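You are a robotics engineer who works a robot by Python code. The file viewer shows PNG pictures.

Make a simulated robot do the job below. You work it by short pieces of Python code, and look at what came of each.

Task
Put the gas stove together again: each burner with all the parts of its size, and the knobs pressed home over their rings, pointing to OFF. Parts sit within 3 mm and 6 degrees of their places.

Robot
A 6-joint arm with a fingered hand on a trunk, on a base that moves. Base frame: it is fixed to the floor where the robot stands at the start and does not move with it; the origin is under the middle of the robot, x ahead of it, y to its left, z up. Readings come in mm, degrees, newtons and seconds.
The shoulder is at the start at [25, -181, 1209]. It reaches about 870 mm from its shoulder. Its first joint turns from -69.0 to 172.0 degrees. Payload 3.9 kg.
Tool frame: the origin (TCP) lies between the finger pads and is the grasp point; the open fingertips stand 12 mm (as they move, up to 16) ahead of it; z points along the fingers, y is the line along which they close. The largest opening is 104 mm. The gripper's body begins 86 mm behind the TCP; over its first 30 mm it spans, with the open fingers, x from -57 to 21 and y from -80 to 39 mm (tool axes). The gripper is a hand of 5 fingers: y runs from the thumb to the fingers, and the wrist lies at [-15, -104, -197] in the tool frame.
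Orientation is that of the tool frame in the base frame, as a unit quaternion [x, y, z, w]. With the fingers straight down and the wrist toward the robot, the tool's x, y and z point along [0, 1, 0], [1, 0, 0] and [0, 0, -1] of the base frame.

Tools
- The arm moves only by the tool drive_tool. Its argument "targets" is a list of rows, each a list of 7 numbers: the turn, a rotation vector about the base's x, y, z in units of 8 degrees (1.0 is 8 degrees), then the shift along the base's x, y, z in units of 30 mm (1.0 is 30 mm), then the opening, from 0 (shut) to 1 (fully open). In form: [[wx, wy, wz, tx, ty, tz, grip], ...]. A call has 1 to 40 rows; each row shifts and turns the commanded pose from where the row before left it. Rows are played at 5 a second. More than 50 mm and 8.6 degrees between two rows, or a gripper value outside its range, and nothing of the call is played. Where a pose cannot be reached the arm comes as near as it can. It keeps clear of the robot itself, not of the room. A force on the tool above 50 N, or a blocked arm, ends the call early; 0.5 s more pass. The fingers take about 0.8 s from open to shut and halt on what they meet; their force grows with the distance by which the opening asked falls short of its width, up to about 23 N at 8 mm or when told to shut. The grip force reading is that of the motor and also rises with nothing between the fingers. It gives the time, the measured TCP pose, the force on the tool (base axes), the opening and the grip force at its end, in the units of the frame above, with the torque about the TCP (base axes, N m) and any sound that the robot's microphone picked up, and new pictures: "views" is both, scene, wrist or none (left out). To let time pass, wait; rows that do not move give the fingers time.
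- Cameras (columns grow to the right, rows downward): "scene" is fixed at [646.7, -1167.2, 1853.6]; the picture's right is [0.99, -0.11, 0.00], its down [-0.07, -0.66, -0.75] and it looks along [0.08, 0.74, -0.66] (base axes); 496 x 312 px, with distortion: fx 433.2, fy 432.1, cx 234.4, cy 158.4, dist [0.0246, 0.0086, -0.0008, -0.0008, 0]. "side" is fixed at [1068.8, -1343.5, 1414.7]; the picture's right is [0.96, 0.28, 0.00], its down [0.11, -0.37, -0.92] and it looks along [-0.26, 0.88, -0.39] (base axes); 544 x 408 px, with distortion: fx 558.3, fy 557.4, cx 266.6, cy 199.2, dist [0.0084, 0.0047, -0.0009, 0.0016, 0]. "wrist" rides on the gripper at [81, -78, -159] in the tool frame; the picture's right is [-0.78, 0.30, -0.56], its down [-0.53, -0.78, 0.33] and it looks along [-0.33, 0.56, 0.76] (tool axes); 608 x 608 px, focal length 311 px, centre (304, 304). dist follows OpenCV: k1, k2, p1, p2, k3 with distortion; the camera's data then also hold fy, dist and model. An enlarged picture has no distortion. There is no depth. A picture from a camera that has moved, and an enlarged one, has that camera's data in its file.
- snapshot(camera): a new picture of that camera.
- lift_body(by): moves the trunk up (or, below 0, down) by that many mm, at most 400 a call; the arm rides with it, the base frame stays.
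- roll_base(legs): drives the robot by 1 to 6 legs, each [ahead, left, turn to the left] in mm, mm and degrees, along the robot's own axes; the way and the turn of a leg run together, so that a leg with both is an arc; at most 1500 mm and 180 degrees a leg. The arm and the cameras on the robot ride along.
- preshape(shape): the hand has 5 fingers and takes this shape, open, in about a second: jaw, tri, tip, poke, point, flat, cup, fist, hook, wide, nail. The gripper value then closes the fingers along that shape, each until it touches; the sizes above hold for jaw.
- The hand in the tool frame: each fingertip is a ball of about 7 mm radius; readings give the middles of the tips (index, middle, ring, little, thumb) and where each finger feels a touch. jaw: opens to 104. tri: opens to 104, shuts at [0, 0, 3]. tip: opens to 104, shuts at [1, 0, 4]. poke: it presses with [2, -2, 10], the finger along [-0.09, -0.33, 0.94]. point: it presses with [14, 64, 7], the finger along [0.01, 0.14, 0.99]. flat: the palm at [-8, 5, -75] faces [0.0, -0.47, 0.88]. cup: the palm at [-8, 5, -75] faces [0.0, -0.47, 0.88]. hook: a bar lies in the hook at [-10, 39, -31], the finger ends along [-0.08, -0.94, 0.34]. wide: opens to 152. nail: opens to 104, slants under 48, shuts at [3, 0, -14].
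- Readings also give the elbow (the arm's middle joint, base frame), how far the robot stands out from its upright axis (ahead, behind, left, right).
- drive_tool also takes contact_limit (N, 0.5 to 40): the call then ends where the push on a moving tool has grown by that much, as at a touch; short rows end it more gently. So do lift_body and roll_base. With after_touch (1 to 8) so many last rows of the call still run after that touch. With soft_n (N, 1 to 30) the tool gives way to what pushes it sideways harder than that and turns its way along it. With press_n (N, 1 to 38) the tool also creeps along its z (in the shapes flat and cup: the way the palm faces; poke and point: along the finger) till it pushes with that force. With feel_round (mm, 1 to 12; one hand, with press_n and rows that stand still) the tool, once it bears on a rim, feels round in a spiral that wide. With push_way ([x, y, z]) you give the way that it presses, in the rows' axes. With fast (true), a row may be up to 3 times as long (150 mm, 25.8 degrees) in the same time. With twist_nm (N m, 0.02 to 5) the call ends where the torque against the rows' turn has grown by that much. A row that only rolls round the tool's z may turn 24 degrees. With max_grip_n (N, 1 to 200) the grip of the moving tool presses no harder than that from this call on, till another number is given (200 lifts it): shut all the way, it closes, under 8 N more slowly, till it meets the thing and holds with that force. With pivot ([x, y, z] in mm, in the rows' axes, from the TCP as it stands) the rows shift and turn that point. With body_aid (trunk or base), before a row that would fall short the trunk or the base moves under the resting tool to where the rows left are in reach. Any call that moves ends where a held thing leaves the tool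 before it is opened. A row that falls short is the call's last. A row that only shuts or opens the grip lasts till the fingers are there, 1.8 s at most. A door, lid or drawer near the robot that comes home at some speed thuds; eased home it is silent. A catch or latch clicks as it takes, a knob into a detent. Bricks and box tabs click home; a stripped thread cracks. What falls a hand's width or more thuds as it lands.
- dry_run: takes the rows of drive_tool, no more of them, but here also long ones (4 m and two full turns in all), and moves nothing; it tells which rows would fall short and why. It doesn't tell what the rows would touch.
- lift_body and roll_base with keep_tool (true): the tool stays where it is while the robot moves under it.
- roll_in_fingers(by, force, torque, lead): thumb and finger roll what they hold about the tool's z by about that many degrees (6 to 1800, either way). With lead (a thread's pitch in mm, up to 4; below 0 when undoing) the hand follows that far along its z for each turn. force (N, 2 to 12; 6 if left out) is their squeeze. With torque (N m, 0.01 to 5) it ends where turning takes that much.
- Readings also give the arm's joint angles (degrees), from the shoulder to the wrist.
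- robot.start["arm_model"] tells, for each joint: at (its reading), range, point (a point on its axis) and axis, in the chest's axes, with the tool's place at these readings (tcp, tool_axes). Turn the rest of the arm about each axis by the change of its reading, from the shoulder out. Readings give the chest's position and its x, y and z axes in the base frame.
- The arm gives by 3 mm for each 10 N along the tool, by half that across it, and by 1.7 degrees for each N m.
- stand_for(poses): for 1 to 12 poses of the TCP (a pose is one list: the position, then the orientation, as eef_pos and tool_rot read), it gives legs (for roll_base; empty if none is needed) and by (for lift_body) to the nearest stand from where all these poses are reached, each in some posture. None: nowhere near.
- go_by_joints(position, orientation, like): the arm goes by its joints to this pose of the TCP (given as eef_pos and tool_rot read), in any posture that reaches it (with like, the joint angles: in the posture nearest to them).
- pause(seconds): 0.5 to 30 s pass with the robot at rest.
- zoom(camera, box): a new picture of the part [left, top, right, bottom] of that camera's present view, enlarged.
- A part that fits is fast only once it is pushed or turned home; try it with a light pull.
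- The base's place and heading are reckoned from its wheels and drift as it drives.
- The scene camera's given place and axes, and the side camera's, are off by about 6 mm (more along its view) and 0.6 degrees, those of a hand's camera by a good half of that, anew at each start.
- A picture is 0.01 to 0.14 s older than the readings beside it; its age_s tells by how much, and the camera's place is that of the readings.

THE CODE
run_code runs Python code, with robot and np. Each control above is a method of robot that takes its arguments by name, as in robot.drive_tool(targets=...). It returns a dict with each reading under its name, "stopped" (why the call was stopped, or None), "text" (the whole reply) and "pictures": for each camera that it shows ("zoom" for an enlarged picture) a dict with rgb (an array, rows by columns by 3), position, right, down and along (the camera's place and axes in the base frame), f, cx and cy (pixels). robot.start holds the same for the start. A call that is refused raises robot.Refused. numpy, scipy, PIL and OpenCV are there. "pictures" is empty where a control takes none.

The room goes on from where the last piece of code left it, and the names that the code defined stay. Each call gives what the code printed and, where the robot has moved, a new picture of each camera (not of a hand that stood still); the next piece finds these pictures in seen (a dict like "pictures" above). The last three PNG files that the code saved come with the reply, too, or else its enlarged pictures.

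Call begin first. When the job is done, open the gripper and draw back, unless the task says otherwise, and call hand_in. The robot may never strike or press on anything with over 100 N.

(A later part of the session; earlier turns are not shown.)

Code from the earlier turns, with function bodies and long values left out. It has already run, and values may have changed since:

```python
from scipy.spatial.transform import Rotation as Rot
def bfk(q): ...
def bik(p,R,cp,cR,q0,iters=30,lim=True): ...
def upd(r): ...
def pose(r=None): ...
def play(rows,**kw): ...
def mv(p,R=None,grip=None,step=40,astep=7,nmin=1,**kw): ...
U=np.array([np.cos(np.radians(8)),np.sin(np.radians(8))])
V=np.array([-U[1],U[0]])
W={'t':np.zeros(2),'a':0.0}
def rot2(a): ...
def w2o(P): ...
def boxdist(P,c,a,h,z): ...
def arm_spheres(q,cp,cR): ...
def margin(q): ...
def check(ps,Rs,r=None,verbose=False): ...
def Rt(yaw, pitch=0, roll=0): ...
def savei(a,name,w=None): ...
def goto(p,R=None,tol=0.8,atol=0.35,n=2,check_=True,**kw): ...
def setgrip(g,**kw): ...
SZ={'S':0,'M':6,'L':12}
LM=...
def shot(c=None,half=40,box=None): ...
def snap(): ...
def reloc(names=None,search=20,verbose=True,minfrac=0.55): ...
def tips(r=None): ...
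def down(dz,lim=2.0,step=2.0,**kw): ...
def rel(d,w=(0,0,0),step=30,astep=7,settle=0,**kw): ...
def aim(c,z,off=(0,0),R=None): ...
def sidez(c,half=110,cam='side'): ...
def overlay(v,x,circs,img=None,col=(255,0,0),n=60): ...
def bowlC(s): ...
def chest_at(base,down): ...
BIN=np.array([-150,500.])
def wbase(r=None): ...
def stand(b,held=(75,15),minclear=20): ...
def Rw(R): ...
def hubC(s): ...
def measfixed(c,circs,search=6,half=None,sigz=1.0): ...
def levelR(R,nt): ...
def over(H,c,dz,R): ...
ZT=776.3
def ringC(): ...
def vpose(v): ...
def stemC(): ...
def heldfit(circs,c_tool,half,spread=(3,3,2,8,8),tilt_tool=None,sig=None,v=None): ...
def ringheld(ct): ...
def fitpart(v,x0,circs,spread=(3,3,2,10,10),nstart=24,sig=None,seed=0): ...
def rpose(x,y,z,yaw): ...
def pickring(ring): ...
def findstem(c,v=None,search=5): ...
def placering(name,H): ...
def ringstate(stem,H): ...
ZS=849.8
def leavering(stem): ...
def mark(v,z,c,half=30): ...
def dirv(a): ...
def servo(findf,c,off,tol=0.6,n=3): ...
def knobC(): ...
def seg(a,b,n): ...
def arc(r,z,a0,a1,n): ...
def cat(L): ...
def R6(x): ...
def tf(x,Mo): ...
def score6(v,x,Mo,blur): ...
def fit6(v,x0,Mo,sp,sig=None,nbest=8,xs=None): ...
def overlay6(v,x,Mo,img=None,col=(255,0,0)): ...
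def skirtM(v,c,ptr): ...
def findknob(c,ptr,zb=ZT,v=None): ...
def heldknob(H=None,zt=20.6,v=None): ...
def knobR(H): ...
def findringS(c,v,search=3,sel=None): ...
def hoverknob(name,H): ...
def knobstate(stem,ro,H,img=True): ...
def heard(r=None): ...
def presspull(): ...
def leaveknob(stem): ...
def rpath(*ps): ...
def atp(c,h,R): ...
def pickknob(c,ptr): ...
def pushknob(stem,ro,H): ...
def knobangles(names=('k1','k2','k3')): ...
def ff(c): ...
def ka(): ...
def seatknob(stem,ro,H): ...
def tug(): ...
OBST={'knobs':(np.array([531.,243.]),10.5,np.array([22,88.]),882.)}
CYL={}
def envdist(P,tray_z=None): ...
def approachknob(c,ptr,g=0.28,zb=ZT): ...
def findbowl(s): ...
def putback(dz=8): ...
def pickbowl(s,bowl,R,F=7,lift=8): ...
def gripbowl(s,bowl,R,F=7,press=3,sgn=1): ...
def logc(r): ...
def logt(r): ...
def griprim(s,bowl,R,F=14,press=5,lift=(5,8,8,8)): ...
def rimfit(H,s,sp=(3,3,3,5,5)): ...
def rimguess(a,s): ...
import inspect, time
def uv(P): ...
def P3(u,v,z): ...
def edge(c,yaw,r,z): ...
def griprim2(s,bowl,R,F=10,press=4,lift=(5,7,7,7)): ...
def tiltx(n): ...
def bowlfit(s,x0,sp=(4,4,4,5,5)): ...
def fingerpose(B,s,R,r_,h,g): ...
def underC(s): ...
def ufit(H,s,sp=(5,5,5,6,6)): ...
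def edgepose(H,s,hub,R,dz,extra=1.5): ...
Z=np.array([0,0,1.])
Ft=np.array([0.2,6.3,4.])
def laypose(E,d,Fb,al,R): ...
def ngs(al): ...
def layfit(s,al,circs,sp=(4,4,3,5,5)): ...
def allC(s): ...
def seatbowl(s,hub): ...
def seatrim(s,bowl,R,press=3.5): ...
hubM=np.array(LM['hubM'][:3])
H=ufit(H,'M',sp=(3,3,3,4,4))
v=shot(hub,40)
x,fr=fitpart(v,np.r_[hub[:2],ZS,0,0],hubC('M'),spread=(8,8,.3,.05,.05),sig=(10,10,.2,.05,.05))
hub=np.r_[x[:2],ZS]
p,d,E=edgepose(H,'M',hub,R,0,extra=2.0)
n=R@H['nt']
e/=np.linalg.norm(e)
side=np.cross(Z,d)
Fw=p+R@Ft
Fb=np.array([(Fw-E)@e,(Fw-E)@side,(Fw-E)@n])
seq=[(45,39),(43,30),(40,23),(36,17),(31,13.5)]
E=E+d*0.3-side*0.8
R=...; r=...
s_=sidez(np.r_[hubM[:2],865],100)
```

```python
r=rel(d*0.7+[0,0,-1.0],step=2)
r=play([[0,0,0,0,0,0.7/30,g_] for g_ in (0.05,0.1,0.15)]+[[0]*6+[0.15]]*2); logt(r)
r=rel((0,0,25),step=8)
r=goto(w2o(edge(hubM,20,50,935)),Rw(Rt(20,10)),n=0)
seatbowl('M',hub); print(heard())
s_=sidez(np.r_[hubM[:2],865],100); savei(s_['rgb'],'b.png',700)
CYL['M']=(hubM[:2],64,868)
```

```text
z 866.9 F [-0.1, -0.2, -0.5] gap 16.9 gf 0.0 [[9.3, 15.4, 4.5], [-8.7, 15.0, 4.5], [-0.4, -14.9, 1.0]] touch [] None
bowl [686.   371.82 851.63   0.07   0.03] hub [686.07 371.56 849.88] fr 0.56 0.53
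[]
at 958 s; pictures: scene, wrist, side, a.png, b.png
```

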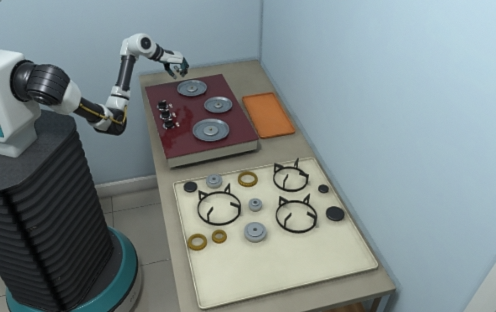

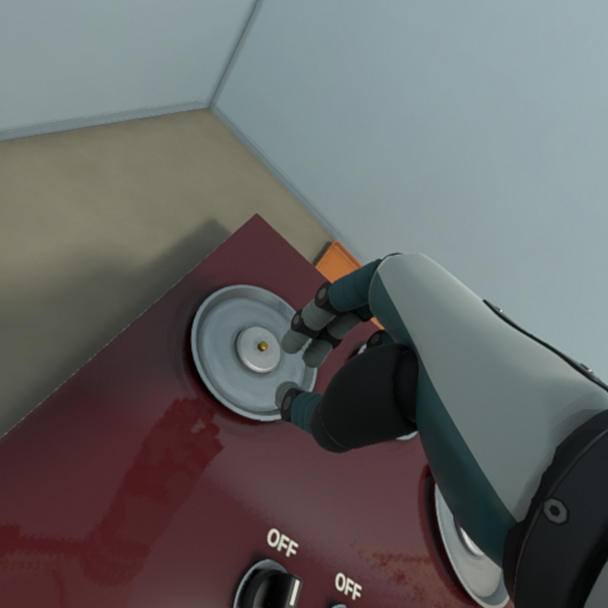

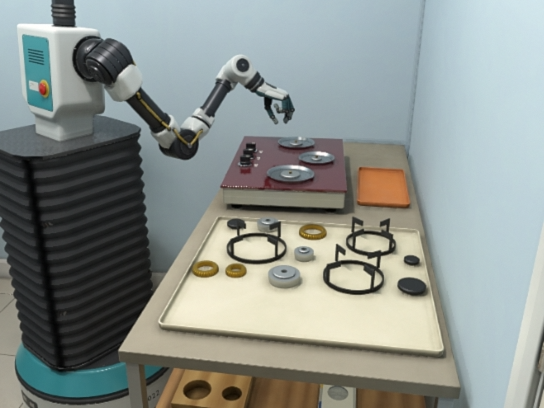

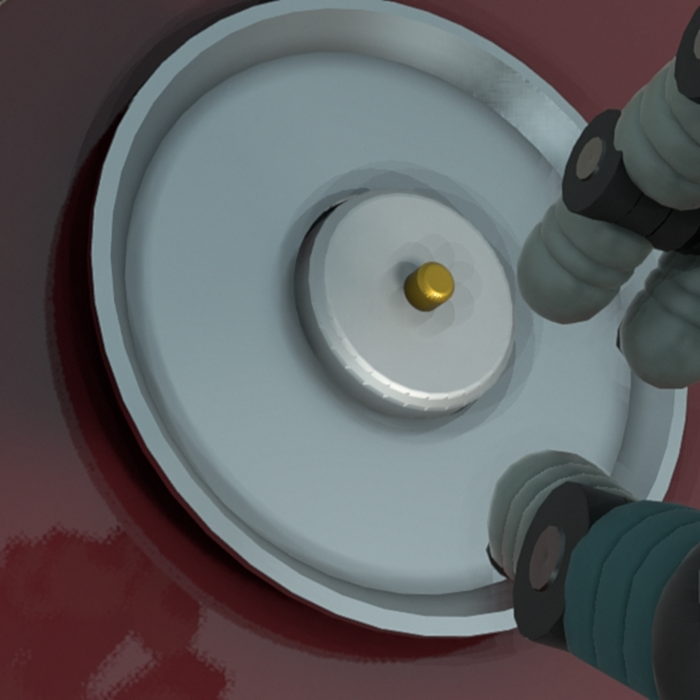

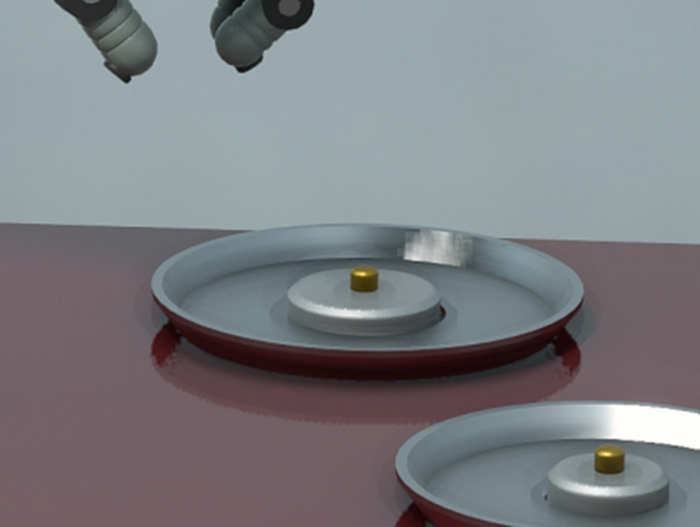

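```python
HUB={s:np.array(LM['hub'+s][:2]) for s in 'SML'}
PARTS={'bodyS':(815.4,-211.65),'bodyM':(690.1,-82.2),'bodyL':(796.7,-324.5),'crownS':(684.3,-321.3),'crownM':(615.25,-333.7),'crownL':(809.5,-80.4),
       'capS':(1060.4,-166.8),'capM':(607,-93),'capL':(1066.7,-281.8),'supS':(959.1,-100.0),'supM':(940.9,-272.5),'supL':(696.4,-203.5)}
PARTS={k:dict(c=np.array(v,float),z=ZT,yaw=45.) for k,v in PARTS.items()}
for s in 'SML': PARTS['bowl'+s]=dict(c=HUB[s].copy(),z=ZS)
DIM={'body':(23,23.3),'crown':(25,11),'cap':(20.5,11.3)}
def bodyC(s): d=SZ[s]; return [(7,23.3),(11.5+d,23.3),(23+d,18.2)]
def crownC(s): d=SZ[s]; return [(13.8+d,11),(21+d,11)]
def capC(s): d=SZ[s]; return [(17.85+d,11.3)]
CIRC={'body':bodyC,'crown':crownC,'cap':capC}
def d2(a,b): l=np.stack([a,b],-1); return np.linalg.norm(np.maximum(l,0),axis=-1)+np.minimum(l.max(-1),0)
def partdist(P,name):
    q=PARTS[name]; k,s=name[:-1],name[-1]; D=P[...,:2]-q['c']; rho=np.linalg.norm(D,axis=-1); h=P[...,2]-q['z']; d=SZ[s]
    if k in DIM: return d2(rho-DIM[k][0]-d,h-DIM[k][1])
    if k=='bowl': return d2(np.abs(rho-53.5-d)-3,h-10)
    out=d2(np.abs(rho-58.8-d)-2,h-9)
    for j in range(4):
        a=np.radians(q['yaw']+90*j); e=np.array([np.cos(a),np.sin(a)]); t=np.array([-e[1],e[0]]); x_=D@e; y_=np.abs(D@t)-2.5
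        for lo,hi,z0 in ((56+d,65+d,0),(30+d,65+d,40)):
            l=np.stack([np.maximum(lo-x_,x_-hi),y_,np.maximum(z0-h,h-55)],-1); out=np.minimum(out,np.linalg.norm(np.maximum(l,0),axis=-1)+np.minimum(l.max(-1),0))
    return out
def handsph(g):
    S=[]
    for x_ in (8.5,-8.5):
        S+=[(x_,7+52*g,4,7.5),(x_,18+41*g,-4-2*g,7.5),(x_,29+30*g,-12-4*g,9),(x_,35+24*g,-25,9),(x_,42+18*g,-38,10),(x_,34+9*g,-58,10)]
    S+=[(0,-7-52*g,3,8),(0,-16-42*g,-6,8),(0,-26-32*g,-16-5*g,10),(0,-34-21*g,-35,10),(0,-42-10*g,-52,14)]
    S+=[(-27,22,-27,10),(-45,14,-32,10),(-27,0,-33,9),(-43,-3,-36,9),(-46,20,-50,10),(-46,0,-70,14),(-45,25,-65,12),(10,25,-70,14),(0,-45,-85,25),(-35,-30,-95,25),(81,-78,-159,32)]
    return np.array(S,float)
def handclear(p,R,g,skip=(),who=False):
    S=handsph(g); P=p+S[:,:3]@R.T; o={}
    for n in PARTS:
        if n not in skip: o[n]=(partdist(P,n)-S[:,3]).min()
    u_,v_=P[:,:2]@U,P[:,:2]@V
    edge_=np.abs(d2(np.abs(u_-789)-262,np.abs(v_+388)-253)); o['trayrim']=(d2(edge_-2,P[:,2]-789)-S[:,3]).min(); o['wall']=(1075-u_-S[:,3]).min()
    o['knobs']=(boxdist(P,*OBST['knobs'])-S[:,3]).min()
    k=min(o,key=o.get); return (o[k],k) if who else o[k]
for n,h in (('bodyL',14),('bodyM',14),('bodyS',14)):
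    g=(2*(23+SZ[n[-1]])+10)/104
    print(n,[(y,)+tuple(np.round(o,0) if i==0 else o for i,o in enumerate(handclear(np.r_[PARTS[n]['c'],ZT+h],Rt(y),g,(n,),True))) for y in range(-30,121,15)])
```

```text
bodyL [(-30, np.float64(28.0), 'supL'), (-15, np.float64(27.0), 'supM'), (0, np.float64(27.0), 'supM'), (15, np.float64(26.0), 'supM'), (30, np.float64(30.0), 'supM'), (45, np.float64(33.0), 'supM'), (60, np.float64(32.0), 'bodyS'), (75, np.float64(30.0), 'bodyS'), (90, np.float64(28.0), 'supL'), (105, np.float64(17.0), 'supL'), (120, np.float64(14.0), 'supL')]
bodyM [(-30, np.float64(7.0), 'trayrim'), (-15, np.float64(14.0), 'capM'), (0, np.float64(9.0), 'capM'), (15, np.float64(9.0), 'capM'), (30, np.float64(10.0), 'trayrim'), (45, np.float64(1.0), 'trayrim'), (60, np.float64(-5.0), 'trayrim'), (75, np.float64(-8.0), 'trayrim'), (90, np.float64(-9.0), 'trayrim'), (105, np.float64(-9.0), 'trayrim'), (120, np.float64(-8.0), 'trayrim')]
bodyS [(-30, np.float64(9.0), 'supL'), (-15, np.float64(5.0), 'supL'), (0, np.float64(4.0), 'supL'), (15, np.float64(6.0), 'supL'), (30, np.float64(12.0), 'supL'), (45, np.float64(19.0), 'supM'), (60, np.float64(16.0), 'supM'), (75, np.float64(20.0), 'supM'), (90, np.float64(23.0), 'supM'), (105, np.float64(24.0), 'supL'), (120, np.float64(16.0), 'supL')]
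at 958 s; pictures: none, as the robot has not moved
```

```python
GB=np.array([(*(U*u+V*v),h,-280) for u in (160,120,70,20) for v in np.arange(-525,126,50) for h in np.arange(-20,111,10)])
GB=GB[(np.linalg.norm(GB[:,:2]-BIN,axis=1)>440)&(GB[:,0]>5)]
def scoreB(poses,B=GB):
    cps,cRs=map(np.array,zip(*[chest_at(b[:3],b[3]) for b in B]))
    q=np.tile([35.,20,0,95,10,-80,10],(len(B),1)); ok=np.ones(len(B),bool); M=np.full(len(B),99.); C=np.full(len(B),999.); SG=np.full(len(B),999.)
    for k,(p,R) in enumerate(poses):
        pc=np.einsum('ni,nij->nj',np.array(p,float)-cps,cRs); Rc=cRs.transpose(0,2,1)@R
        q,e=bik(pc,Rc,np.zeros(3),np.eye(3),q,iters=25 if k==0 else 12); ok&=e<1
        M=np.minimum(M,margin(q)); Sx,rad=arm_spheres(q,np.zeros(3),np.eye(3))
        Sw=np.einsum('nij,nkj->nki',cRs,Sx)+cps[:,None]; C=np.minimum(C,(envdist(Sw)-rad).min(1))
        pp,RR,Pj,A=bfk(q); J=np.concatenate([np.cross(A,pp[:,None]-Pj),300*A],2); SG=np.minimum(SG,np.linalg.svd(J,compute_uv=False)[:,-1])
    sc_=np.minimum(np.minimum(M,25),np.minimum(C/2,(SG-25)/2)); sc_[~ok]=-99
    return sc_,q
def bestyaw(c,zs,yaws,pitch=0,B=GB):
    S=[];Q=[]
    for y in yaws:
        s_,q=scoreB([(np.r_[c,z],Rt(y,pitch)) for z in zs],B); S.append(s_); Q.append(q)
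    S=np.array(S); i=S.argmax(0); return S.max(0),np.array(yaws)[i],np.array(Q)[i,np.arange(len(B))]
t0=time.time()
PL={s:bestyaw(HUB[s],(935,866),range(0,121,15)) for s in 'SML'}
for s in 'SML':
    o=np.argsort(-PL[s][0])[:3]; print('place',s,[(np.round(GB[i,:3]).tolist(),round(PL[s][0][i]),int(PL[s][1][i])) for i in o])
def joint(name,yaws,zs=(870,790),pitch=0):
    a=bestyaw(PARTS[name]['c'],zs,yaws,pitch); b=PL[name[-1]]; m=np.minimum(a[0],b[0])
    print(name,'common',[(np.round(GB[i,:3]).tolist(),round(m[i]),int(a[1][i]),int(b[1][i])) for i in np.argsort(-m)[:3]])
    print('   pick',[(np.round(GB[i,:3]).tolist(),round(a[0][i]),int(a[1][i])) for i in np.argsort(-a[0])[:4]]); return a
joint('bodyL',range(-15,91,15)); joint('bodyM',(-15,0,15,30)); joint('bodyS',(30,45,60,75,90,105)); print(time.time()-t0)
```

```text
place S [([211.0, -349.0, 100.0], 25, 30), ([37.0, -121.0, 70.0], 25, 15), ([30.0, -71.0, 60.0], 25, 15)]
place M [([37.0, -121.0, 80.0], 25, 30), ([37.0, -121.0, 90.0], 25, 30), ([30.0, -71.0, 80.0], 25, 30)]
place L [([72.0, -369.0, 80.0], 25, 30), ([65.0, -319.0, 60.0], 25, 15), ([72.0, -369.0, 70.0], 25, 30)]
bodyL common [([44.0, -171.0, 40.0], 22, -15, 75), ([23.0, -22.0, 30.0], 22, -15, 45), ([30.0, -71.0, 30.0], 22, -15, 60)]
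   pick [([72.0, -369.0, 50.0], 25, 0), ([65.0, -319.0, 20.0], 25, 15), ([65.0, -319.0, 30.0], 25, -15), ([72.0, -369.0, 40.0], 25, 0)]
bodyM common [([16.0, 28.0, 40.0], 13, -15, 60), ([73.0, -15.0, 40.0], 9, -15, 75), ([59.0, 84.0, 30.0], 9, -15, 90)]
   pick [([37.0, -121.0, 30.0], 25, 30), ([37.0, -121.0, 40.0], 25, 30), ([30.0, -71.0, 30.0], 25, 30), ([44.0, -171.0, 30.0], 25, 30)]
bodyS common [([66.0, 34.0, 30.0], 17, 30, 60), ([122.0, -8.0, 30.0], 15, 60, 90), ([136.0, -107.0, 40.0], 15, 90, 75)]
   pick [([197.0, -250.0, 40.0], 25, 75), ([65.0, -319.0, 30.0], 25, 30), ([65.0, -319.0, 40.0], 25, 30), ([72.0, -369.0, 40.0], 25, 30)]
19.73818612098694
at 958 s; pictures: none, as the robot has not moved
```

```python
def choose(a,cap=22):
    cur=wbase(); val=np.minimum(a[0],cap)-0.012*np.linalg.norm(GB[:,:2]-cur[:2],axis=1)-0.04*np.abs(GB[:,2]-cur[2]); i=np.argmax(val)
    print('choose',np.round(GB[i,:3]),'score %.0f yaw %d'%(a[0][i],a[1][i]),np.round(a[2][i])); return GB[i,:3],float(a[1][i])
def go(p,R=None,minclear=15,**kw):
    R=pose()[1] if R is None else R
    E_,M,C,q=check([p],[R])[0]
    if E_>2 or C<minclear or M<1: raise RuntimeError('path bad err %.1f margin %.0f clear %.0f %s'%(E_,M,C,np.round(q)))
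    return mv(p,R,**kw)
def carry(z=965,**kw):
    b=wbase(); a=np.radians(b[2]-24); p=w2o(np.r_[b[:2]+690*np.array([np.cos(a),np.sin(a)]),z]); R=Rw(Rt(b[2]-15,10))
    p0,R0=pose()
    if p0[2]<z-25:
        zz=max(p0[2],min(z,935)); R1=R0
        if check([np.r_[p0[:2],zz]],[R0])[0][1]<3: R1=R0@Rot.from_euler('x',-10,degrees=True).as_matrix()
        go(np.r_[p0[:2],zz],R1,**kw)
    return go(p,R,**kw)
def findp(name):
    k,s=name[:-1],name[-1]
    def f(c):
        snap(); return measfixed(np.r_[c[:2],PARTS[name]['z']],CIRC[k](s),search=6,half=DIM[k][0]+SZ[s]+8)
    return f
def approach(name,yaw,h,extra=10,pitch=1,off=(0,0.5),zh=880):
    k,s=name[:-1],name[-1]; q=PARTS[name]; g=min(1,(2*(DIM[k][0]+SZ[s])+extra)/104)
    print('hand clear',handclear(np.r_[q['c'],q['z']+h+3.3],Rt(yaw,pitch),g,(name,),True))
    setgrip(g); z0=pose()[0][2]
    go(w2o(np.r_[q['c'],max(zh+30,z0-40)]),Rw(Rt(yaw,max(pitch,8)))); goto(w2o(np.r_[q['c'],zh]),Rw(Rt(yaw,pitch)),n=0)
    reloc([n for n in LM if n[:3] in('bod','cro','cap') and n in PARTS and PARTS[n]['z']<800],search=20)
    R=Rw(Rt(yaw,pitch)); c=w2o(np.r_[q['c'],q['z']]); top=q['z']+DIM[k][1]
    goto(aim(c,top+22,off,R),R,n=0,step=25); c,v=servo(findp(name),c,off,tol=1,n=1)
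    dz=(tips()[[0,1,4],2]-pose()[0][2]).mean()
    r=goto(aim(c,q['z']+h-dz+2.5,off,R),R,n=0,step=6,contact_limit=3); c,v=servo(findp(name),c,off,tol=0.7,n=2)
    r=down(tips()[[0,1,4],2].mean()-q['z']-h,lim=2.5,step=1.5); logt(r); print('tip heights',tips()[[0,1,4],2]-q['z']); return c,v
r=carry(); 
b,yaw=choose(bestyaw(PARTS['bodyL']['c'],(890,790),range(-15,91,15))); r=stand(b,held=(60,15))
c,v=approach('bodyL',yaw,10.5)
x,fr,v=findp('bodyL')(c); savei(overlay(v,x,bodyC('L')),'a.png',600)
s_=sidez(np.r_[PARTS['bodyL']['c'],790],70); savei(s_['rgb'],'b.png',700)
```

```text
choose [66. 34. 20.] score 25 yaw -15 [ 38.  36.   0.  59.  18. -61.  20.]
stand [63.8 33.8 20.6] u 68 sweep 71 72 None gap 16.9 gf 0.1
hand clear (np.float64(27.975349474480147), 'supM')
reloc ['bodyL', 'bodyS', 'capL', 'capS', 'crownS'] t [-9.35 -5.4 ] a 4.51 res [0.39 0.41 0.85 0.65 0.82]
servo 1 err [0.04 0.27] fr 0.88 z 775.9
servo 1 err [-0.27 -0.32] fr 0.83 z 776.1
z 788.7 F [-0.5, -0.4, 0.2] gap 79.6 gf 0.0 [[9.2, 46.6, 3.6], [-7.7, 47.0, 4.1], [-0.3, -47.5, 3.4]] touch [] None
tip heights [9.54 9.02 8.26]
at 973 s; pictures: scene, wrist, side, a.png, b.png
```

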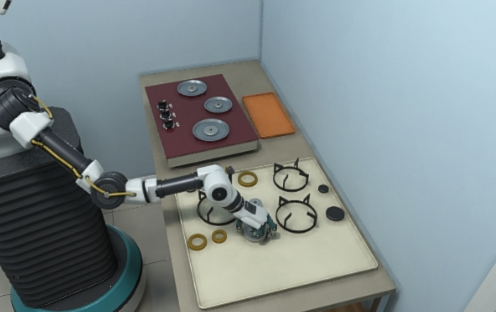

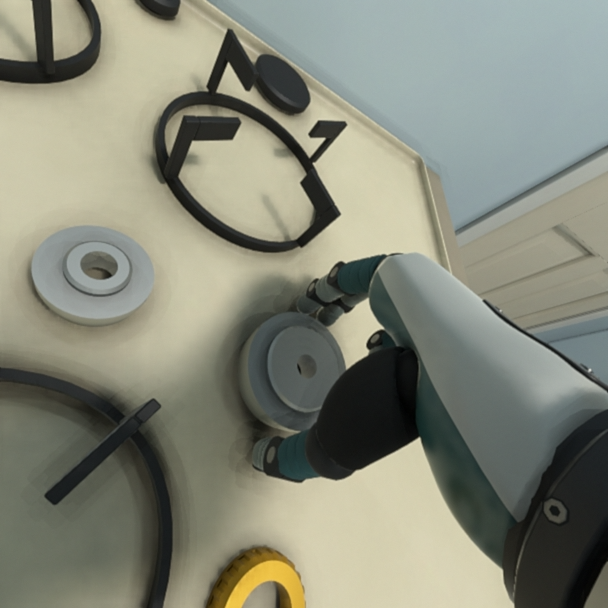

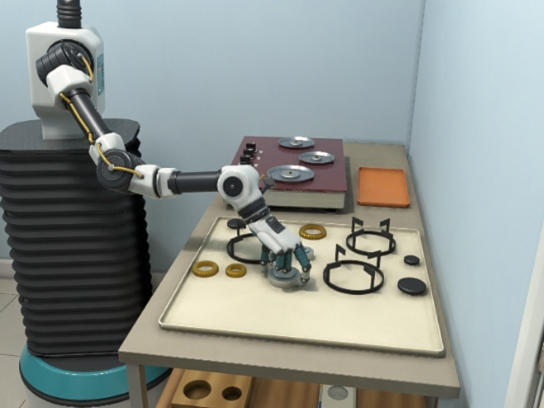

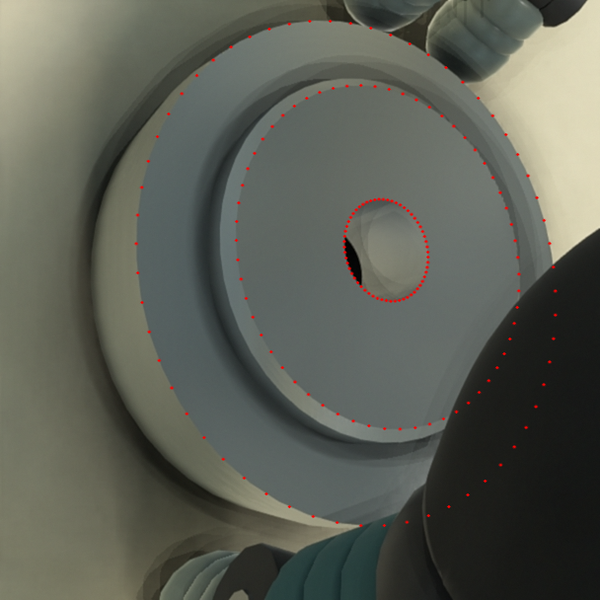

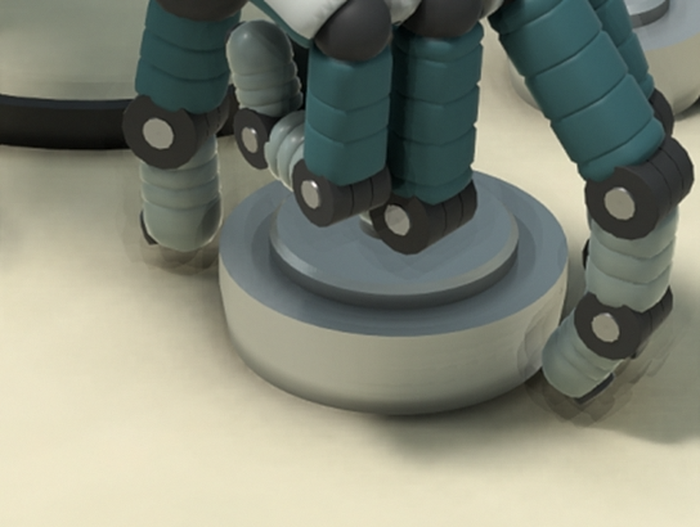

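```python
def hfit(name,H=None,sp=(3,3,3,6,6),v=None):
    k,s=name[:-1],name[-1]
    H=heldfit(CIRC[k](s),H['ct'],DIM[k][0]+SZ[s]+12,spread=sp,tilt_tool=H['nt'],sig=(8,8,8,15,15),v=v); return H
def grab(name,c,F,lift=12):
    p,R=pose(); H=dict(ct=(c-p)@R,nt=R.T@Z); r=play([[0]*6+[0.0]]*5,max_grip_n=F); logt(r)
    r=rel((0,0,lift),step=4); logt(r); return hfit(name,H)
r=rel((0,0,1.5)); H=grab('bodyL',c,12)
r=upd(robot.pause(seconds=6)); logt(r); H=hfit('bodyL',H); savei(overlay(H['v'],H['x'],bodyC('L')),'a.png',500)
s_=sidez(np.r_[PARTS['bodyL']['c'],800],70); savei(s_['rgb'],'b.png',700)
```

```text
z 792.0 F [0.3, 0.7, 0.0] gap 63.4 gf 11.8 [[9.6, 40.1, 3.7], [-10.0, 39.3, 3.8], [0.1, -39.2, 2.5]] touch [[7.9, 35.3, 4.5], [-7.6, 34.6, 3.8], [-0.4, -33.7, 3.1]] None
z 803.5 F [0.3, 0.2, -1.9] gap 63.5 gf 11.7 [[9.6, 40.1, 3.7], [-10.0, 39.3, 3.8], [0.1, -39.2, 2.5]] touch [[8.8, 34.6, 4.1], [-8.5, 33.8, 4.4], [0.4, -33.9, 2.2]] None
held [-0.38  1.56 14.13] tilt(world) -0.5 -0.4 n_tool [0.007, 0.005, -1.0] fr 0.74
z 803.3 F [0.9, -0.9, -1.6] gap 63.5 gf 12.1 [[9.6, 40.1, 3.7], [-10.0, 39.3, 3.8], [0.1, -39.2, 2.5]] touch [[7.6, 35.5, 4.0], [-8.5, 34.4, 4.2], [0.3, -34.6, 3.5]] None
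held [-0.4   1.53 14.13] tilt(world) -0.5 -0.3 n_tool [0.007, 0.005, -1.0] fr 0.76
at 982 s; pictures: scene, wrist, side, a.png, b.png
```

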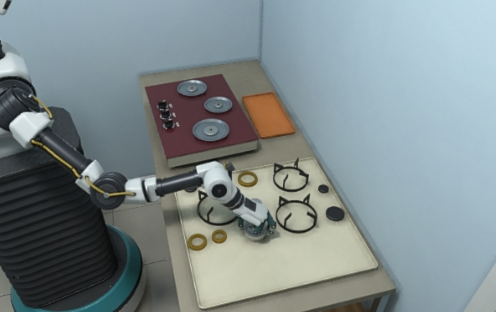

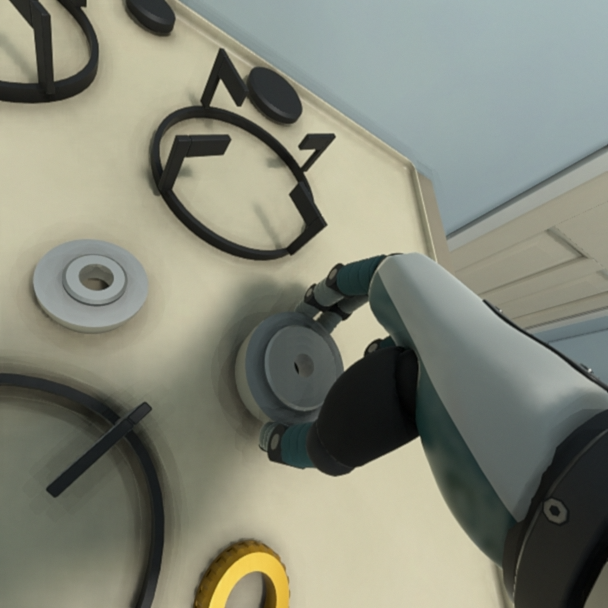

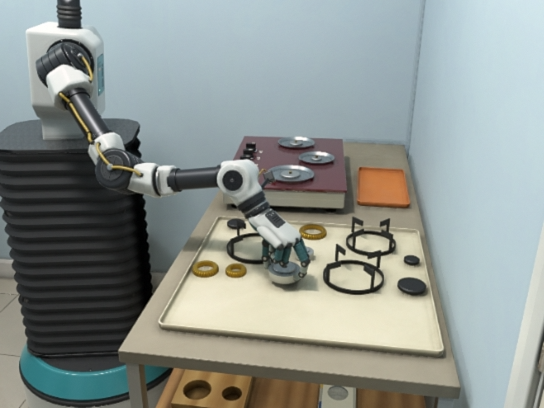

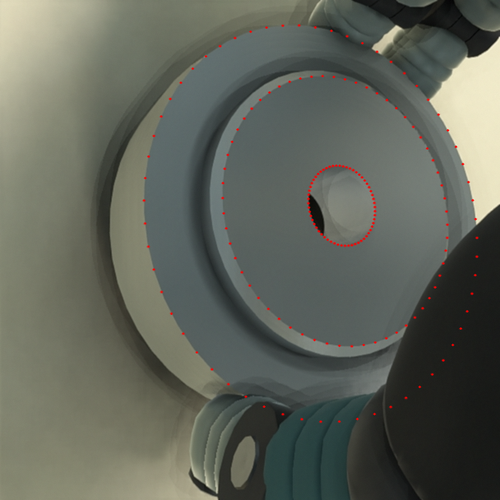

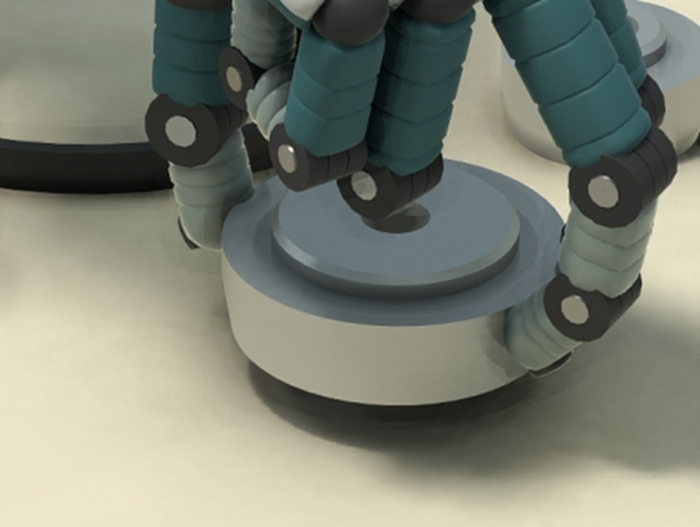

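```python
BOFF={}
def rimC(s): d=SZ[s]; return [(47.2+d,2.1),(53+d,10.1),(56+d,10.1)]
def findrim(s,c,search=4):
    v=shot(np.r_[c[:2],ZS+6],62+SZ[s]); x,fr=fitpart(v,np.r_[c[:2],ZS,0,0],rimC(s),spread=(search,search,1.5,.05,.05),sig=(8,8,1,.05,.05),nstart=12); return x,fr,v
def tostove(name,yaws=range(0,121,15),zs=(940,866),F=None):
    s=name[-1]; carry(step=25,astep=4); b,yaw=choose(bestyaw(HUB[s],zs,yaws)); r=stand(b,held=(60,25)); return yaw
def hoverover(name,H,yaw,under,zu,top,zh=48):
    """under: circles of what the part goes on, zu: their base height, top: highest point of it"""
    s=name[-1]; R=levelR(Rw(Rt(yaw,0)),H['nt']); c=w2o(np.r_[HUB[s],ZS])
    go(over(H,np.r_[c[:2],top],zh+25,R),R@Rot.from_euler('x',-6,degrees=True).as_matrix(),step=25,astep=4); goto(over(H,np.r_[c[:2],top],zh,R),R,n=0,step=20)
    snap(); x,fr,v=findrim(s,c,search=18); x,fr,v=findrim(s,x[:3]); W['t']=HUB[s]-rot2(W['a'])@x[:2]
    xu,fu,vu=measfixed(np.r_[x[:2],zu],under,search=3)
    xu,fu=fitpart(v,np.r_[xu[:3],0,0],under,spread=(1.5,1.5,1.5,.05,.05),sig=(5,5,1,.05,.05),nstart=8)
    off=xu[:2]-x[:2]; print('bowl',x[:3],'under',xu[:3],'off',off,'fr %.2f %.2f'%(fr,fu)); BOFF[s]=off
    savei(overlay(v,xu,under,overlay(v,x,rimC(s)),col=(0,255,0)),'b.png',500)
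    return np.r_[xu[:2],top],R
def centre(name,H,c,R,dz,n=2,tol=0.5):
    s=name[-1]; r=goto(over(H,c,dz,R),R,n=0,step=8,contact_limit=3)
    for i in range(n+1):
        snap(); x,fr,v=findrim(s,c); H=hfit(name,H,sp=(2,2,2,3,3),v=v); c=np.r_[x[:2]+BOFF[s],c[2]]; e=c[:2]-H['x'][:2]; hz=H['x'][2]-x[2]
        print('  err',e,'height over stove %.1f'%hz,'fr %.2f'%fr)
        if np.linalg.norm(e)<tol or i==n: break
        rel(np.r_[e*0.9,0])
    savei(overlay(v,H['x'],H['circs'],overlay(v,x,rimC(s)),col=(0,255,0)),'a.png',600); return H,c
LM.pop('bodyL'); PARTS.pop('bodyL')
r=rel((0,0,70),step=14)
yaw=tostove('bodyL'); c,R=hoverover('bodyL',H,yaw,hubC('L'),ZS,ZS+10)
H,c=centre('bodyL',H,c,R,4)
```

```text
choose [59. 84. 40.] score 24 yaw 75 [ 24.  45.   0. 100.  64. -83. -24.]
stand [59.3 81.6 39.5] u 70 sweep 61 61 None gap 62.0 gf 11.9
bowl [716.85  68.51 850.67] under [716.69  67.88 850.02] off [-0.15 -0.63] fr 0.49 0.23
held [-0.12  1.44 14.55] tilt(world) -0.1 1.6 n_tool [-0.014, 0.013, -1.0] fr 0.73
  err [1.53 0.4 ] height over stove 12.7 fr 0.54
held [-0.16  1.52 14.6 ] tilt(world) -0.2 1.5 n_tool [-0.014, 0.012, -1.0] fr 0.74
  err [-0.07 -0.07] height over stove 11.8 fr 0.58
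at 997 s; pictures: scene, wrist, side, b.png, a.png
```

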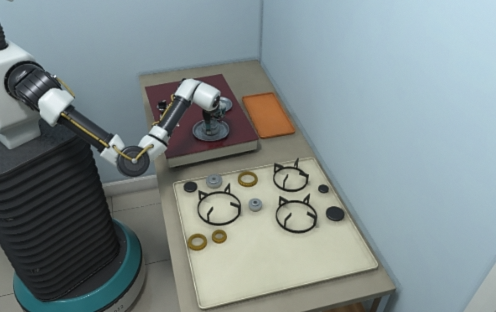

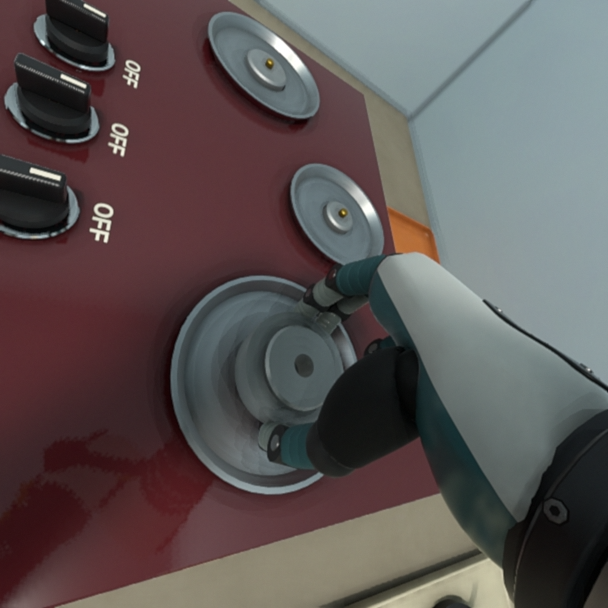

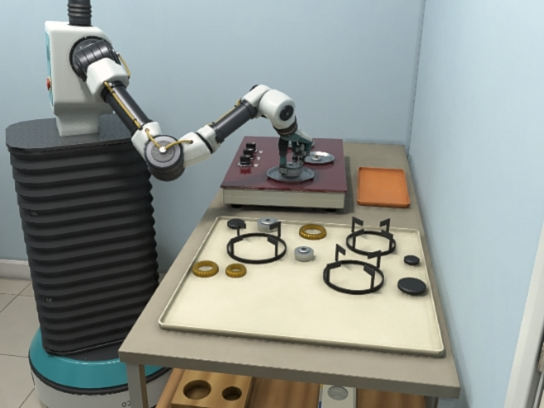

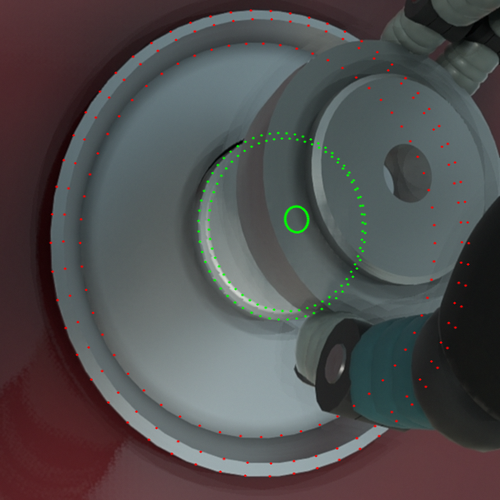

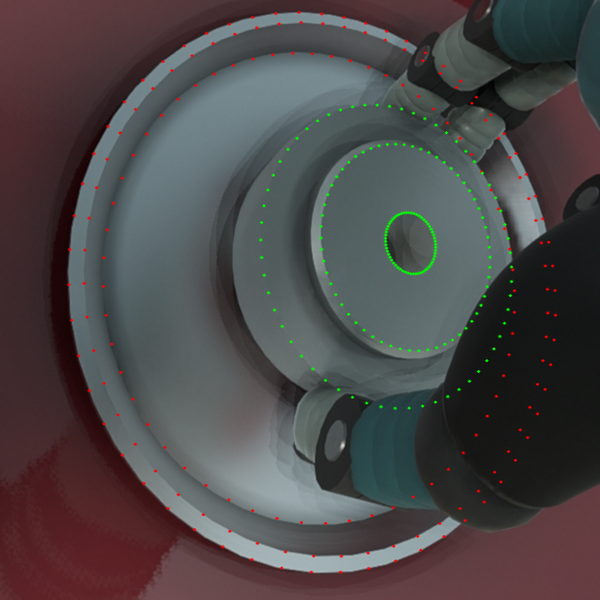

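```python
def state(name,H,c):
    s=name[-1]; snap(); x,fr,v=findrim(s,c); p,R=vpose(v); H=hfit(name,H,sp=(2,2,3,5,5),v=v)
    print('  off',H['x'][:2]-x[:2]-BOFF[s],'height over stove %.1f'%(H['x'][2]-x[2]),'(abs %.1f)'%(H['x'][2]-ZS),'tilt',H['x'][3:])
    savei(overlay(v,H['x'],H['circs'],overlay(v,x,rimC(s)),col=(0,255,0)),'a.png',500); return H
def setdown(name,H,c,dz,lim=3.5):
    z0=pose()[0][2]; r=down(dz,lim=lim,step=1.2); logt(r); print('went %.1f'%(z0-pose()[0][2]),heard()); return state(name,H,c)
H=setdown('bodyL',H,c,14)
s_=sidez(np.r_[HUB['L'],865],80); savei(s_['rgb'],'b.png',700)
```

```text
z 868.6 F [-0.9, 0.0, 0.5] gap 62.2 gf 12.1 [[8.5, 38.7, 3.4], [-8.8, 38.6, 3.5], [1.1, -38.1, 3.2]] touch [[8.1, 35.6, 4.5], [-7.8, 34.1, 4.6], [-0.7, -33.7, 2.8]] stopped in row 12: the force on the tool changed by as much as was asked; the commanded pose now lies on the row's line, as far along as the tool got
went 9.9 []
held [-0.25  1.3  14.35] tilt(world) -0.1 0.4 n_tool [0.003, 0.007, -1.0] fr 0.73
  off [0.5  0.59] height over stove 2.8 (abs 3.5) tilt [-0.12  0.38]
at 1000 s; pictures: scene, wrist, side, a.png, b.png
```

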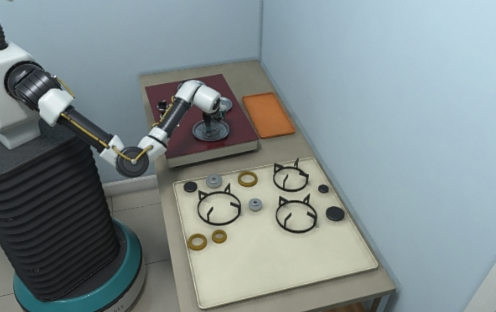

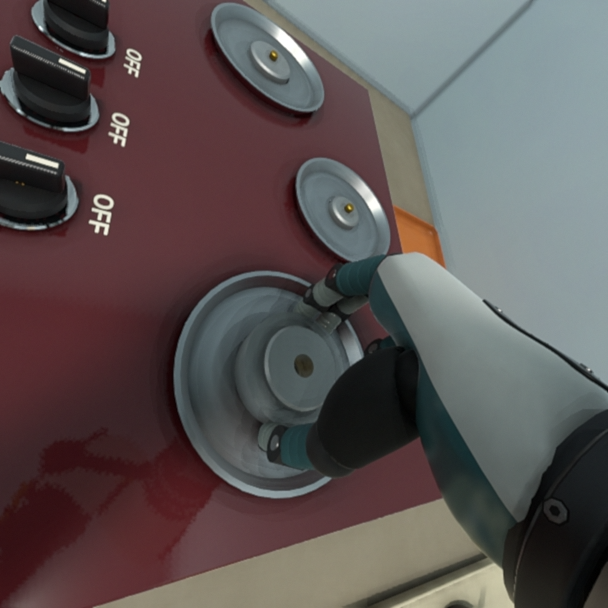

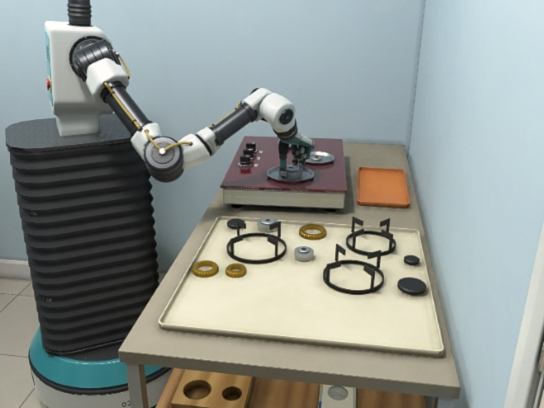

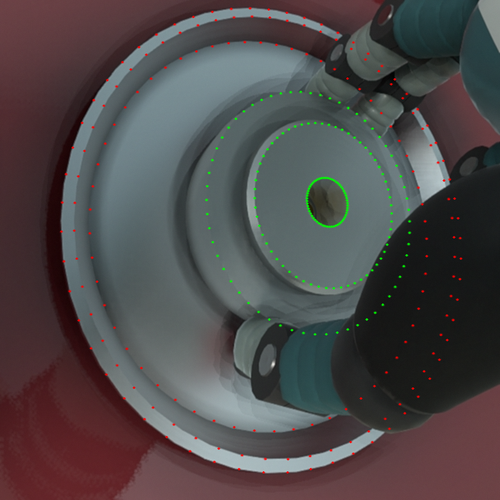

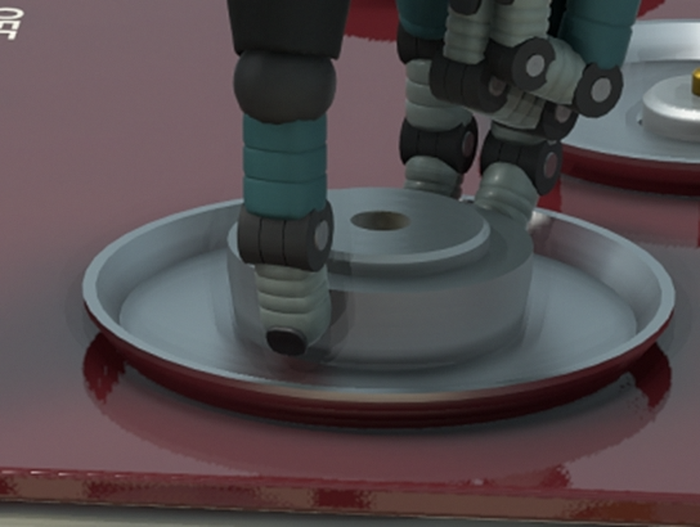

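```python
def release(name,H,c,extra=10,up=45):
    k,s=name[:-1],name[-1]; g=min(1,(2*(DIM[k][0]+SZ[s])+extra)/104); z=H['x'][2]
    r=play([[0]*6+[g]]*4); logt(r); r=rel((0,0,up),step=9); print(heard())
    snap(); x,fr,v=findrim(s,c); xp,fp=fitpart(v,np.r_[H['x'][:2],z-0.5,0,0],CIRC[k](s),spread=(3,3,3,5,5),sig=(8,8,8,15,15))
    print(name,'off',xp[:2]-x[:2]-BOFF[s],'height over stove %.1f'%(xp[2]-x[2]),'tilt',xp[3:],'fr %.2f'%fp)
    PARTS[name]=dict(c=HUB[s].copy(),z=ZS+xp[2]-x[2]); savei(v['rgb'],'c.png',500)
release('bodyL',H,c)
CYL['L']=(HUB['L'],70,880)
r=carry(); b,yaw=choose(bestyaw(PARTS['bodyS']['c'],(890,790),(45,60,75,90,105))); r=stand(b,held=(60,15))
c,v=approach('bodyS',yaw,11)
x,fr,v=findp('bodyS')(c); savei(overlay(v,x,bodyC('S')),'a.png',500)
```

```text
z 868.4 F [-0.5, 0.0, -0.1] gap 80.8 gf 0.1 [[9.0, 46.1, 3.4], [-7.6, 47.5, 3.9], [0.2, -48.3, 2.9]] touch [] None
[]
bodyL off [0.51 0.34] height over stove 2.6 tilt [-0.03 -0.11] fr 0.97
choose [115.  41.  20.] score 23 yaw 45 [ 39.  37.   0.  63.  55. -74. -42.]
stand [115.4  42.4  20.9] u 120 sweep 42 58 None gap 81.4 gf 0.1
hand clear (np.float64(18.214796561246658), 'supL')
reloc ['bodyS', 'crownL'] t [-10.7   -4.37] a 4.29 res [0.32 0.32]
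servo 1 err [-0.44 -0.04] fr 0.95 z 775.1
servo 2 err [-0.08 -0.5 ] fr 0.89 z 776.8
z 788.9 F [-0.4, 0.2, -0.8] gap 55.6 gf 0.1 [[9.6, 34.5, 2.8], [-9.5, 35.2, 4.1], [-0.5, -36.1, 2.5]] touch [] None
tip heights [10.31  8.94  9.61]
at 1019 s; pictures: scene, wrist, side, c.png, a.png
```

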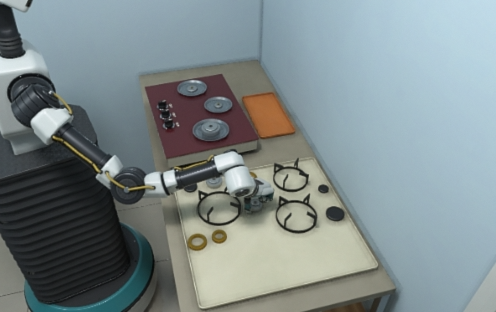

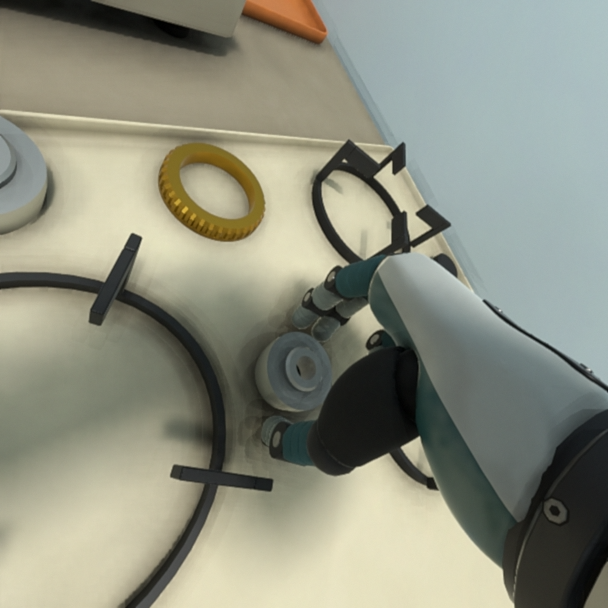

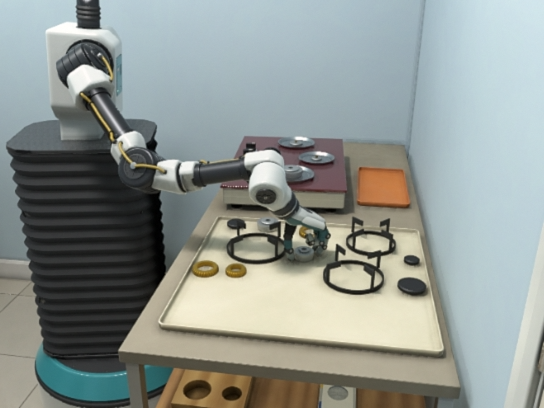

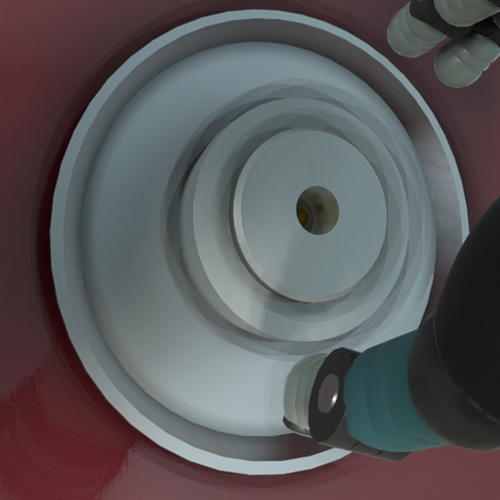

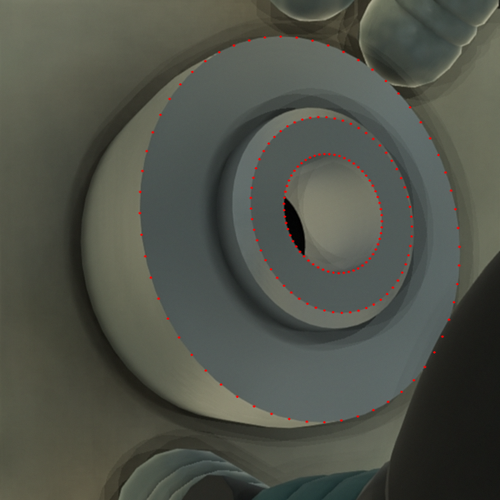

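```python
def steady(name,H,secs=3,tol=0.4):
    r=upd(robot.pause(seconds=secs)); H2=hfit(name,H); dc=np.linalg.norm(H2['ct']-H['ct']); da=np.degrees(np.linalg.norm(H2['nt']-H['nt'])); print('creep %.2f mm %.2f deg'%(dc,da))
    if dc>tol or da>1.2 or H2['fr']<0.4 or H2['x'][2]-PARTS[name]['z']<5: savei(overlay(H2['v'],H2['x'],H2['circs']),'a.png',600); raise RuntimeError('not steady')
    return H2
r=rel((0,0,1.5)); H=grab('bodyS',c,10); H=steady('bodyS',H)
LM.pop('bodyS'); PARTS.pop('bodyS')
r=rel((0,0,70),step=14)
yaw=tostove('bodyS'); c,R=hoverover('bodyS',H,yaw,hubC('S'),ZS,ZS+10)
H,c=centre('bodyS',H,c,R,5)
```

```text
z 791.7 F [0.9, -0.2, 0.5] gap 37.9 gf 9.9 [[9.2, 24.8, 4.1], [-9.2, 24.1, 4.5], [-0.1, -29.3, 3.2]] touch [[7.1, 20.8, 4.6], [-6.9, 18.8, 4.0], [0.2, -24.5, 3.3]] None
z 802.3 F [-0.2, 0.5, -1.1] gap 37.9 gf 10.1 [[9.2, 24.8, 4.1], [-9.2, 24.1, 4.5], [-0.1, -29.3, 3.2]] touch [[6.7, 21.6, 4.0], [-7.4, 18.8, 3.9], [-0.7, -23.9, 2.6]] None
held [-0.35 -1.17 13.67] tilt(world) 0.1 -0.5 n_tool [0.006, 0.01, -1.0] fr 0.86
held [-0.36 -1.21 13.62] tilt(world) 0.1 -0.5 n_tool [0.005, 0.01, -1.0] fr 0.88
creep 0.06 mm 0.01 deg
choose [59. 84. 30.] score 24 yaw 75 [ 61.   2.   0.  54.  27. -83. -43.]
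stand [60.5 85.4 29.9] u 72 sweep 49 49 None gap 36.3 gf 10.0
bowl [772.22 229.17 849.34] under [769.19 228.28 851.37] off [-3.03 -0.89] fr 0.60 0.26
held [-0.27 -0.92 14.13] tilt(world) -0.6 0.2 n_tool [0.005, 0.019, -1.0] fr 0.84
  err [0.77 0.83] height over stove 13.3 fr 0.51
held [-0.33 -0.84 14.23] tilt(world) -0.5 0.2 n_tool [0.004, 0.018, -1.0] fr 0.84
  err [-0.01  0.32] height over stove 12.9 fr 0.54
at 1041 s; pictures: scene, wrist, side, b.png, a.png
```

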